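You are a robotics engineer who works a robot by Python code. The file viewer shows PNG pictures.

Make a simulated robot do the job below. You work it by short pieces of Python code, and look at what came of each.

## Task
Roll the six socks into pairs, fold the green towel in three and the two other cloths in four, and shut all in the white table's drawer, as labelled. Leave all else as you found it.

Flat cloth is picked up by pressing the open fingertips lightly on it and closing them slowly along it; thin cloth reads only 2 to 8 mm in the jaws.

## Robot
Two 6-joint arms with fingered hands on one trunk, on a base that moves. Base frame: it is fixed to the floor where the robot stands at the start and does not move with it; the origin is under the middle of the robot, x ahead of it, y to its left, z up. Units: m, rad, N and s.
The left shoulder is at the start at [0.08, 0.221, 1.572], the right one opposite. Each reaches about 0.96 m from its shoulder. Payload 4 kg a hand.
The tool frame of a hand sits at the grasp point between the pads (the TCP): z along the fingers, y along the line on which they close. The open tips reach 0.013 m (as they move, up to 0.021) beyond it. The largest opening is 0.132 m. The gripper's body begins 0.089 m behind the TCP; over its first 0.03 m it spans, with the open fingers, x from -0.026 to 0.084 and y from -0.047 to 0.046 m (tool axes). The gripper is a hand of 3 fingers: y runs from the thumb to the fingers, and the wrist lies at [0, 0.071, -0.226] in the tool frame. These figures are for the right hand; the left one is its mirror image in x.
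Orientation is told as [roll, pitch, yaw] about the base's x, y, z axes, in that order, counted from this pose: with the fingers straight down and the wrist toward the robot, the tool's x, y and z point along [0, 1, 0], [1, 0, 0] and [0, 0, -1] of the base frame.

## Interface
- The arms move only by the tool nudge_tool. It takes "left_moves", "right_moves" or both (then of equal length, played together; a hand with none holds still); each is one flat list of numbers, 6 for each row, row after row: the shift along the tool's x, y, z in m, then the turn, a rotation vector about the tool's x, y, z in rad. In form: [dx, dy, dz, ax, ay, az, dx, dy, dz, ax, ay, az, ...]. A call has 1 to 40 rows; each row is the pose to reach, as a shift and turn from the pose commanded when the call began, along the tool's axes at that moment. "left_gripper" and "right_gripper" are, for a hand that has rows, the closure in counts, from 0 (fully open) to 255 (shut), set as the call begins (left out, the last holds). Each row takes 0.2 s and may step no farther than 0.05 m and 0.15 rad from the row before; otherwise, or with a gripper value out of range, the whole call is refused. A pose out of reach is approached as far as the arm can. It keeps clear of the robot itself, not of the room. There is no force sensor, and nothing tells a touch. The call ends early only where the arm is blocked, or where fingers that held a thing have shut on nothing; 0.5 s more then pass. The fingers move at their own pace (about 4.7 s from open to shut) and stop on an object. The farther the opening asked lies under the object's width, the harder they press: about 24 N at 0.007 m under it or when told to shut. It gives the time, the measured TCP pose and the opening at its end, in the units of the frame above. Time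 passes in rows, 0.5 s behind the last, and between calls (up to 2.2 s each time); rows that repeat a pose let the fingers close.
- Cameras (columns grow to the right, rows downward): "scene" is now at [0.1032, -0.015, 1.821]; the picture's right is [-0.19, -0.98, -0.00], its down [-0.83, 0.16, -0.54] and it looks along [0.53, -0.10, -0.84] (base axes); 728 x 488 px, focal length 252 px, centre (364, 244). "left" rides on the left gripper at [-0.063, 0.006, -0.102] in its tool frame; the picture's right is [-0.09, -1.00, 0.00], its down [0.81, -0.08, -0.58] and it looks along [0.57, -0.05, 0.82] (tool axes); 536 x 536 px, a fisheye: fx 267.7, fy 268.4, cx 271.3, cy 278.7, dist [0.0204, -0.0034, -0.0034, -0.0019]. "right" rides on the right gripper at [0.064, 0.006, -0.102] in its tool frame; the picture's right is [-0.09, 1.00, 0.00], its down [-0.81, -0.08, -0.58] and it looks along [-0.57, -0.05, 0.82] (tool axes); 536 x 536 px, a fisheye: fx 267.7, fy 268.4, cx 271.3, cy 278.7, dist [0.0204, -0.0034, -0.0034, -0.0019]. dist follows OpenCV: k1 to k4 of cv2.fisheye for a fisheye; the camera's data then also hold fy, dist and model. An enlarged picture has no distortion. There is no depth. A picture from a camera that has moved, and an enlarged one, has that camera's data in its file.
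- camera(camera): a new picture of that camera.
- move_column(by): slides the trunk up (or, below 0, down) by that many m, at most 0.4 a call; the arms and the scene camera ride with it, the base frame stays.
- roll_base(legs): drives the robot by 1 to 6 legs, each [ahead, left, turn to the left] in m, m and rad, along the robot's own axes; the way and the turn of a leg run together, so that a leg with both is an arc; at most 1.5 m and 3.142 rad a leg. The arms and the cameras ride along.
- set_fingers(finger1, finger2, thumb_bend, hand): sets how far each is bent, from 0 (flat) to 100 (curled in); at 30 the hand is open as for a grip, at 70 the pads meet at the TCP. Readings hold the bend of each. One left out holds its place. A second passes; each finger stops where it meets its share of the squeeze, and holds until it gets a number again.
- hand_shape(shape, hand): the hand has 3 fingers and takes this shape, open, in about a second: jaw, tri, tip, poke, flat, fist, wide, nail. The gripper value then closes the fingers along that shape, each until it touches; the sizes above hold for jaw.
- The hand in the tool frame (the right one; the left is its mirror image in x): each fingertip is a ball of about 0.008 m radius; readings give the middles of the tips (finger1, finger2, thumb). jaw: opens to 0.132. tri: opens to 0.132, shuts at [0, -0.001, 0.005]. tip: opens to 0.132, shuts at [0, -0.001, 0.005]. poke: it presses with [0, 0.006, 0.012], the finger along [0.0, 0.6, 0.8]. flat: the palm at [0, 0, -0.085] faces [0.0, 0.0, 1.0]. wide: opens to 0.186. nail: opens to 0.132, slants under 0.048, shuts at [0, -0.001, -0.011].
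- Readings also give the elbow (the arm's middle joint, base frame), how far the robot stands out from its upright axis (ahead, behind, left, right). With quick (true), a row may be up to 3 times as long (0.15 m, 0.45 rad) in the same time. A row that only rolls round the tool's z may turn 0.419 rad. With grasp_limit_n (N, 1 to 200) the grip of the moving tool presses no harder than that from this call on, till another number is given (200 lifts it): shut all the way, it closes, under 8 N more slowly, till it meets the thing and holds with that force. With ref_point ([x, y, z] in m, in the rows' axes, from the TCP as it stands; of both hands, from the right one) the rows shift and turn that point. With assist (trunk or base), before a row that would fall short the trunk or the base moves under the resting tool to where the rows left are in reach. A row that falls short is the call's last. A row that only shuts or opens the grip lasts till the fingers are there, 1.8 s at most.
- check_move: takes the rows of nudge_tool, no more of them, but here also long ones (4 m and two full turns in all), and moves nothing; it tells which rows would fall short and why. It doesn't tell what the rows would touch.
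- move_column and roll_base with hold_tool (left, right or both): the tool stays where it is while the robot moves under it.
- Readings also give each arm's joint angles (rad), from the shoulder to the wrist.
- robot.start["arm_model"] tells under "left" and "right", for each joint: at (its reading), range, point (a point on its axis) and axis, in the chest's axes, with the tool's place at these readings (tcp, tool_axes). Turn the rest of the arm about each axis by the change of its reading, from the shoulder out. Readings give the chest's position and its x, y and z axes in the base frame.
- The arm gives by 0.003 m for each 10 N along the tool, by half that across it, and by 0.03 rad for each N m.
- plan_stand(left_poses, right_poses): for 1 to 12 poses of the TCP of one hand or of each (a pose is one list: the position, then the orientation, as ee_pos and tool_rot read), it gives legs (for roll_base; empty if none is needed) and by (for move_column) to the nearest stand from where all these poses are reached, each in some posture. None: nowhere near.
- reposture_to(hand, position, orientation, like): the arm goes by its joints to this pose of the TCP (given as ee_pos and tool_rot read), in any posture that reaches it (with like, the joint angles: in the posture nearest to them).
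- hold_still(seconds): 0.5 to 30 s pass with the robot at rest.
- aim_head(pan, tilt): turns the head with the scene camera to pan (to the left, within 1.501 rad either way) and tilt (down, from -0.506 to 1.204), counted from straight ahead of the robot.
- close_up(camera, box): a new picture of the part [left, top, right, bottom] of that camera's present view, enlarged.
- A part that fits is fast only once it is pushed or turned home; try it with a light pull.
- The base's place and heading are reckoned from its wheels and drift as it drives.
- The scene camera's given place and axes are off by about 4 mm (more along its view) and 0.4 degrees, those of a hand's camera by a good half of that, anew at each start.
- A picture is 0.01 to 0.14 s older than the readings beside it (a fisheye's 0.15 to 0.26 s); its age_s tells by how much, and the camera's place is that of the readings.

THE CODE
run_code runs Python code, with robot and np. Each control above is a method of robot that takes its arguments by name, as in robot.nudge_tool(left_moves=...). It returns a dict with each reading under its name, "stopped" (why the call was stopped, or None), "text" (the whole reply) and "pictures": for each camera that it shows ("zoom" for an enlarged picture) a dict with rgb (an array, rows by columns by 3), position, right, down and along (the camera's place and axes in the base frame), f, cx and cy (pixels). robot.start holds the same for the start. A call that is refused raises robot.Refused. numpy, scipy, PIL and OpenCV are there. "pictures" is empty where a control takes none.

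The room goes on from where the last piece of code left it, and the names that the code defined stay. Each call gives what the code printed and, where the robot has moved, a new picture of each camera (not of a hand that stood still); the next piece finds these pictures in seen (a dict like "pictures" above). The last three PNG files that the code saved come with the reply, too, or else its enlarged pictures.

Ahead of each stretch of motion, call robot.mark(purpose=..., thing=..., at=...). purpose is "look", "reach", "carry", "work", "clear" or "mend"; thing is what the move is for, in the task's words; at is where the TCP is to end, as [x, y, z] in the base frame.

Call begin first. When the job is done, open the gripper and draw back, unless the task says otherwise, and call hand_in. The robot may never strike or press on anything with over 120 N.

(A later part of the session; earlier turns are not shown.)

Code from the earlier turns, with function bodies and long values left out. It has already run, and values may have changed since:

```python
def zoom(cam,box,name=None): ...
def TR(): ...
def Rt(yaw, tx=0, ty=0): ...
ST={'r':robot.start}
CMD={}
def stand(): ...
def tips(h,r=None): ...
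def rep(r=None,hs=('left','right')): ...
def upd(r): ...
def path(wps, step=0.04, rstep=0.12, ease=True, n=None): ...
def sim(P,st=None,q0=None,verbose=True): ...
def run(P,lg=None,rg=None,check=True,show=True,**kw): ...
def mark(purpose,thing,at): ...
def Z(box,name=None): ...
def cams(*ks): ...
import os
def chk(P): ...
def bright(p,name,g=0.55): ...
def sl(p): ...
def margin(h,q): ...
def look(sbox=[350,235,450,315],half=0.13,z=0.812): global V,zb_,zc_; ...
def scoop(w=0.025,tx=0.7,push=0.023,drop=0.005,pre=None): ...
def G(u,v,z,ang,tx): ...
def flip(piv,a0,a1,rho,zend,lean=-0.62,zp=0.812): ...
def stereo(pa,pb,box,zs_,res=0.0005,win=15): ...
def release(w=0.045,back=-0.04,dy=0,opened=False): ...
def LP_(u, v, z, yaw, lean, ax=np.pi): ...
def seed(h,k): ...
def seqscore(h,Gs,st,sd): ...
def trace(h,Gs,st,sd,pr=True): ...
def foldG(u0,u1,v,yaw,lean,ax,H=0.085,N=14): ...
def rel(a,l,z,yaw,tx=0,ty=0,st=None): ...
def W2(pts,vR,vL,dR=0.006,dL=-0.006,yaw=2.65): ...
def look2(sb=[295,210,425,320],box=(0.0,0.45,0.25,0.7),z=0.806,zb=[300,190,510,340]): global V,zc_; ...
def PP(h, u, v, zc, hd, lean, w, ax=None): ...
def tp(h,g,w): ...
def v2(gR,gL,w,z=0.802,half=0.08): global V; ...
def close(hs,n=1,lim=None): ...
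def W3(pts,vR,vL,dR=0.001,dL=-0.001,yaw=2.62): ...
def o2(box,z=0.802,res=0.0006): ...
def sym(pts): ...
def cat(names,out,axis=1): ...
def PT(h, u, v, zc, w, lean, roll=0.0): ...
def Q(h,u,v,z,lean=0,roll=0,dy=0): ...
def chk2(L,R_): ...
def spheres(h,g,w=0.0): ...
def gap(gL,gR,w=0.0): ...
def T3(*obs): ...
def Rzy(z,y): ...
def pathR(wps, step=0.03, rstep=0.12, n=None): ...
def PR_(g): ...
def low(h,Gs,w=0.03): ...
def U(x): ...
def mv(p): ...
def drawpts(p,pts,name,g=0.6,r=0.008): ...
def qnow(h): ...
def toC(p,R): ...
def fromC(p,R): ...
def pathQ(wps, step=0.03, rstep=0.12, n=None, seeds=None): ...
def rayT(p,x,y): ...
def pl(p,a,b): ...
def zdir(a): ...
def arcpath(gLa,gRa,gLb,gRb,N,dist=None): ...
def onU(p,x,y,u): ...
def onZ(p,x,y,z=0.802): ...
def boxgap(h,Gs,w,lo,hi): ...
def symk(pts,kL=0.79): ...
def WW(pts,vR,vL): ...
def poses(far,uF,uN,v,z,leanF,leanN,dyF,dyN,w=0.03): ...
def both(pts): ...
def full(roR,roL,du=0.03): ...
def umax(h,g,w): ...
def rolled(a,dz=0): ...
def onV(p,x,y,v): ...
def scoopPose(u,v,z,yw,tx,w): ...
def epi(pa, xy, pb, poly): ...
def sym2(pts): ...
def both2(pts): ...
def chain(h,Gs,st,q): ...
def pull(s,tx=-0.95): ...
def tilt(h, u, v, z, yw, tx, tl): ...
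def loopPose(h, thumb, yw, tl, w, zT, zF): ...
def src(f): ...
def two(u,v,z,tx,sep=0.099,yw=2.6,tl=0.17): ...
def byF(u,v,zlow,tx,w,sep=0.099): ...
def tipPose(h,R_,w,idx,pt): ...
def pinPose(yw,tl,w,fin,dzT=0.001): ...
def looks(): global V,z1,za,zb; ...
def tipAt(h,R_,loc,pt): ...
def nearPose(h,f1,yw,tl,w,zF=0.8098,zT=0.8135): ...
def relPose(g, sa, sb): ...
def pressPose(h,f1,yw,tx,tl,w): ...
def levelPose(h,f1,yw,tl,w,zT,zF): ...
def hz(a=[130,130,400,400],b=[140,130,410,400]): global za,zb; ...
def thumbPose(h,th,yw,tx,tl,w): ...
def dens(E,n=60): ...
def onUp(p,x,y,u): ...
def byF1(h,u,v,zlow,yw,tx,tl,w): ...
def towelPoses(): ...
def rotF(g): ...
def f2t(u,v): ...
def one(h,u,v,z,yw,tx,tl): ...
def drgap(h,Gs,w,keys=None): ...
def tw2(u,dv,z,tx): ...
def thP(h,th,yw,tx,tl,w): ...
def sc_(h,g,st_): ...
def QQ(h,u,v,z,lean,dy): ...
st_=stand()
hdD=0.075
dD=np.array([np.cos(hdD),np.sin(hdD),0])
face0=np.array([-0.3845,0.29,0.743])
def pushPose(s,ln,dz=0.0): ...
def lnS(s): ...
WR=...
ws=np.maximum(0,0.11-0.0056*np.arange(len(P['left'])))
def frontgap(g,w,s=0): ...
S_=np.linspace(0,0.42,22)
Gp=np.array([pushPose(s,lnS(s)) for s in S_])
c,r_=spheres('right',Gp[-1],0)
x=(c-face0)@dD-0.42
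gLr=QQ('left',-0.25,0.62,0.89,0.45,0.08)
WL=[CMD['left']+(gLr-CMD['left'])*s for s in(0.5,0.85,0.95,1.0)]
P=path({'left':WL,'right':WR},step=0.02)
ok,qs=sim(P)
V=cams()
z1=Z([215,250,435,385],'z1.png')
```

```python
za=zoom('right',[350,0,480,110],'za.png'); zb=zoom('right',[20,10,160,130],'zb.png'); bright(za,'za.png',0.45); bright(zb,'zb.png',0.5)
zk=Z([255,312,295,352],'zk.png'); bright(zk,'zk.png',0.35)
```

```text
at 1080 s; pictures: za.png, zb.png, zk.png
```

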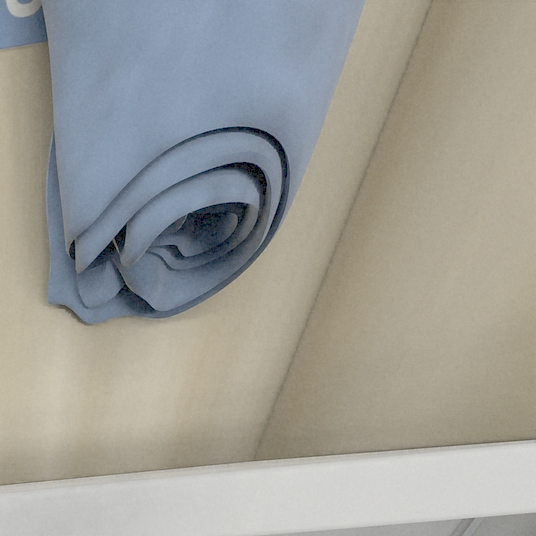

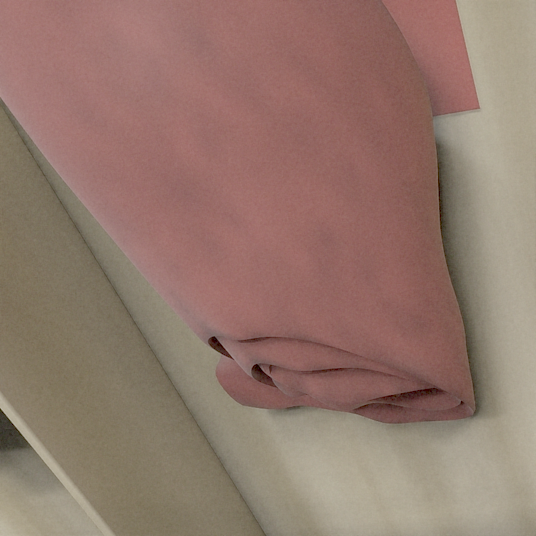

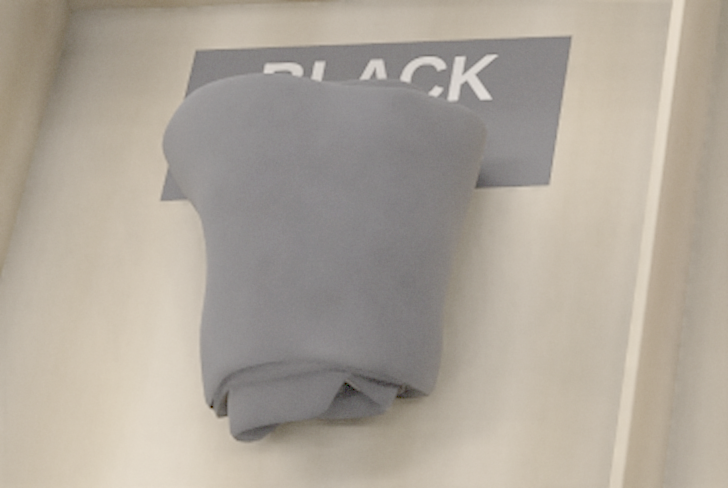

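```python
steps=np.r_[0.004,0.005,0.007,0.01,0.013,0.016,np.full(17,0.019),0.014,0.009,0.004]; S_=-0.008+np.cumsum(steps); print(S_[-1],len(S_))
Gp=np.array([pushPose(s,lnS(s)) for s in S_]); ok,_=sim({'right':Gp})
if ok:
    mark('work','drawer',pushPose(0.42,lnS(0.42)))
    run({'right':Gp}); V=cams(); print(tips('right',ST['r']).round(4))
    z1=Z([235,225,435,300],'z1.png'); bright(z1,'z1.png',0.7)
```

```text
0.3970000000000001 26
 sim right rows 26 margin,row,joint (np.float64(0.11), 0, 1) max dq 0.09 lowest elbow/wrist 0.896  [] end [-0.26  0.46  0.83  0.98 -0.61  0.89]
r [-0.0101  0.3214  0.7366 -1.5003 -0.002   0.794 ] err [-0.0014  0.0002 -0.0013] w 0.0 tipz [0.7414 0.7244 0.7348] bend [71.0, 71.0, 70.0] q [-0.26  0.44  0.86  0.96 -0.62  0.93]
t 1086.1 stand [-0.75   0.276  0.087  1.345]
[[ 0.0014  0.3179  0.7414]
 [-0.0144  0.3155  0.7244]
 [-0.0081  0.3248  0.7348]]
at 1087 s; pictures: scene, right, z1.png
```

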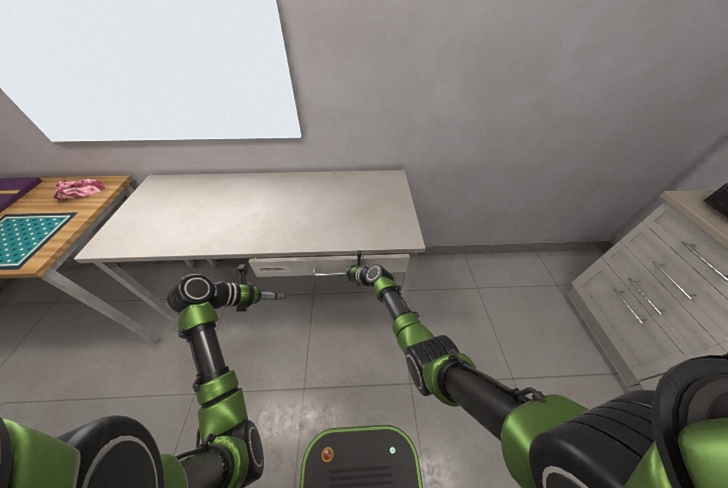

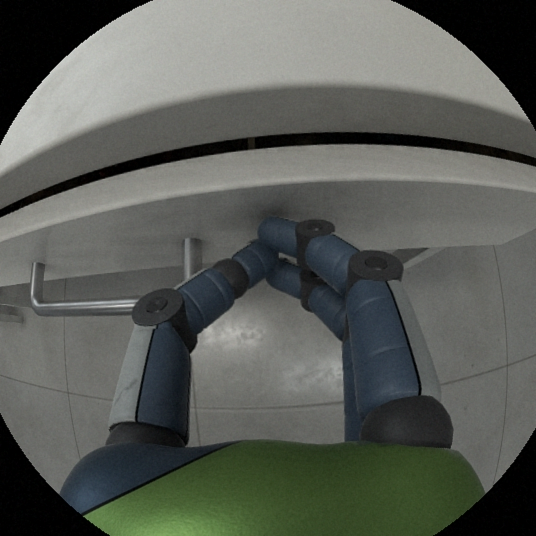

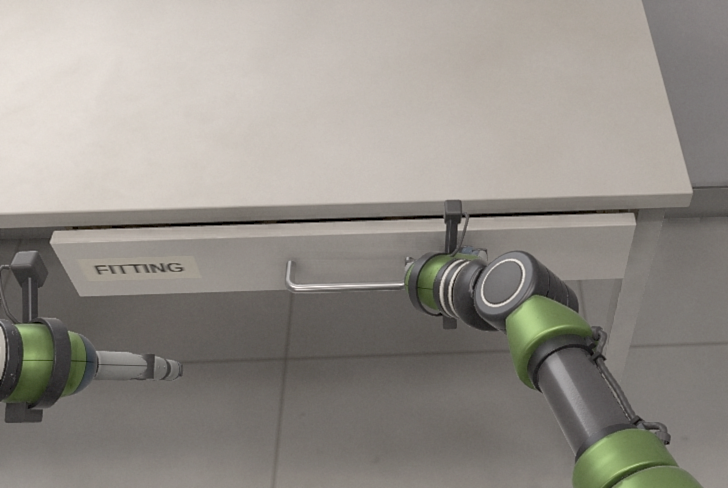

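```python
S_=np.array([0.402,0.408,0.414,0.419,0.422,0.424])
Gp=np.array([pushPose(s,lnS(s)) for s in S_]); ok,_=sim({'right':Gp})
run({'right':Gp}); print(tips('right',ST['r']).round(4))
z1=Z([235,225,435,300],'z1.png'); bright(z1,'z1.png',0.7)
```

```text
sim right rows 6 margin,row,joint (np.float64(0.48), 5, 2) max dq 0.06 lowest elbow/wrist 0.893  [] end [-0.24  0.57  0.63  1.13 -0.57  0.71]
r [ 0.0115  0.3217  0.735  -1.5023 -0.003   0.813 ] err [-0.0068 -0.0016 -0.0026] w 0.0 tipz [0.7418 0.7227 0.7333] bend [72.0, 71.0, 70.0] q [-0.25  0.55  0.67  1.08 -0.56  0.76]
t 1090.7 stand [-0.751  0.276  0.087  1.345]
[[0.022  0.3199 0.7418]
 [0.0074 0.3158 0.7227]
 [0.0135 0.3251 0.7333]]
at 1091 s; pictures: scene, right, z1.png
```

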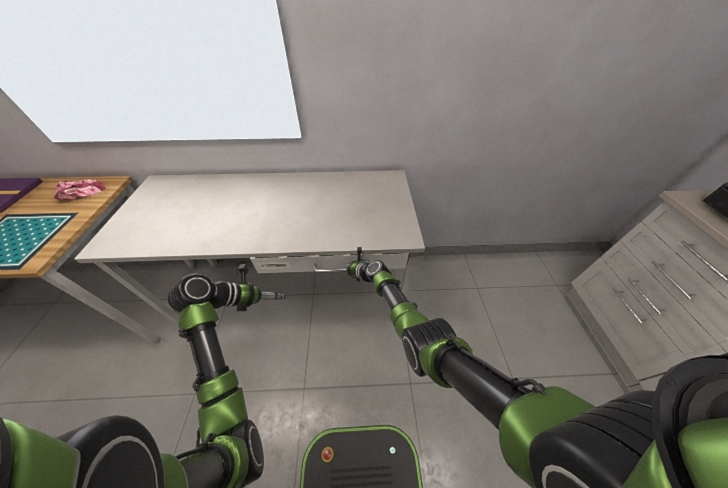

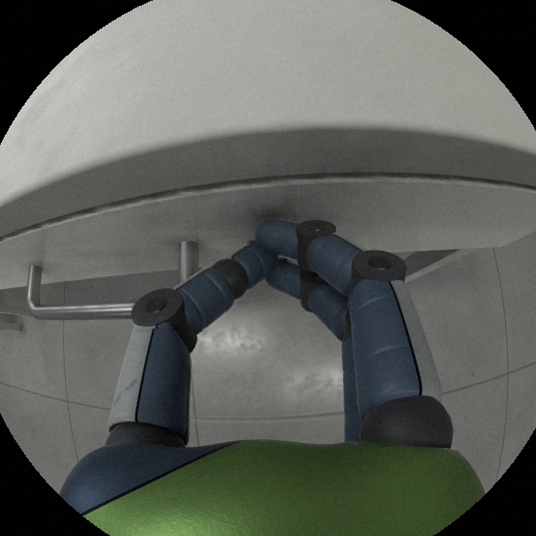

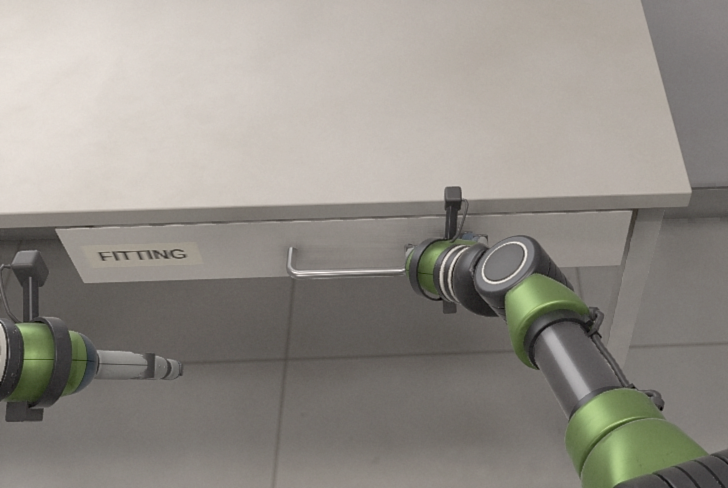

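```python
gE=QQ('right',-0.21,0.16,0.87,0.45,0.08)
P=path({'right':[pushPose(0.385,0.8,0.004),pushPose(0.31,0.7,0.045),gE]},step=0.025); ok,_=sim(P)
mark('clear','drawer',gE)
run(P,rg=0,grasp_limit_n=200)
r=upd(robot.hold_still(seconds=2.0)); rep()
z1=Z([235,225,435,300],'z1.png'); bright(z1,'z1.png',0.7)
z2=Z([0,140,440,435],'z2.png')
```

```text
sim right rows 15 margin,row,joint (np.float64(0.4), 14, 1) max dq 0.19 lowest elbow/wrist 0.893  [] end [ 0.04 -0.03  2.02  0.72 -1.57  1.52]
r [-0.2102  0.1605  0.8703 -1.4933  0.003   0.454 ] err [-0.0002  0.0005  0.0003] w 0.1315 tipz [0.8699 0.8603 0.8672] bend [30.0, 30.0, 30.0] q [ 0.04 -0.05  2.04  0.72 -1.56  1.52]
t 1094.2 stand [-0.75   0.276  0.087  1.345]
l [-0.2498  0.6202  0.8902  1.6467  0.004  -0.448 ] err [0.0002 0.0002 0.0002] w 0.1195 tipz [0.8904 0.8804 0.8868] bend [34.0, 34.0, 34.0] q [ 0.41  0.05  2.    0.85 -1.84  1.32]
r [-0.2101  0.1608  0.8703 -1.4953  0.002   0.452 ] err [-0.0001  0.0008  0.0003] w 0.1315 tipz [0.8699 0.8604 0.8672] bend [30.0, 30.0, 30.0] q [ 0.04 -0.05  2.04  0.71 -1.56  1.53]
t 1096.2 stand [-0.75   0.276  0.087  1.345]
at 1096 s; pictures: scene, right, z1.png, z2.png
```

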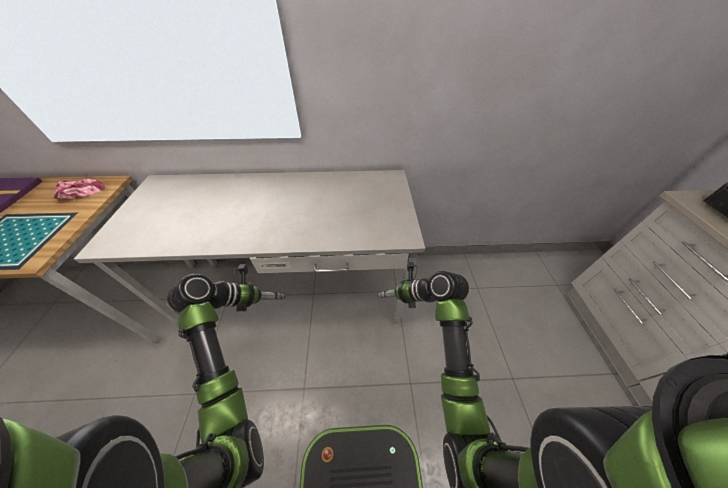

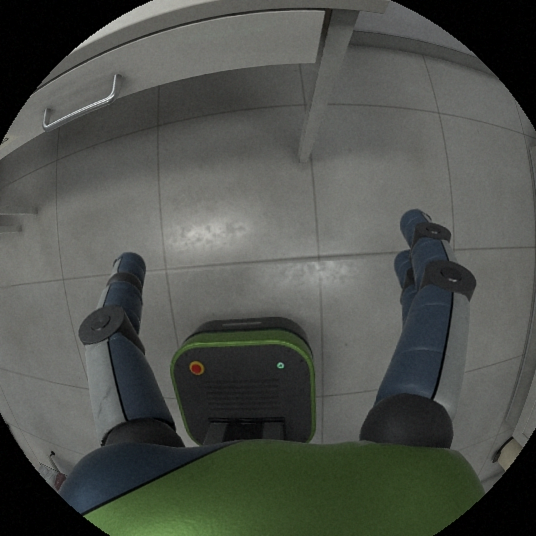

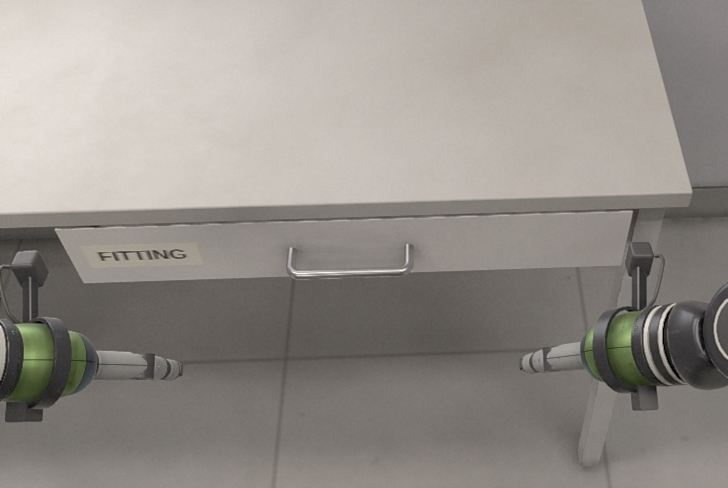

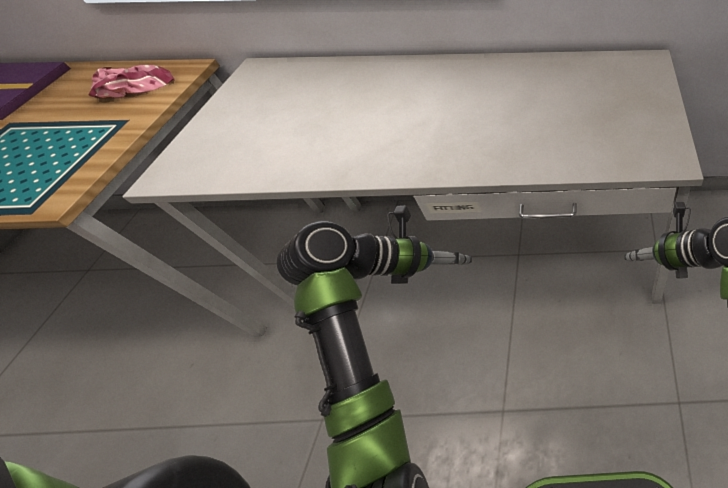

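Request:
hand_in()

```text
Handed in.
```

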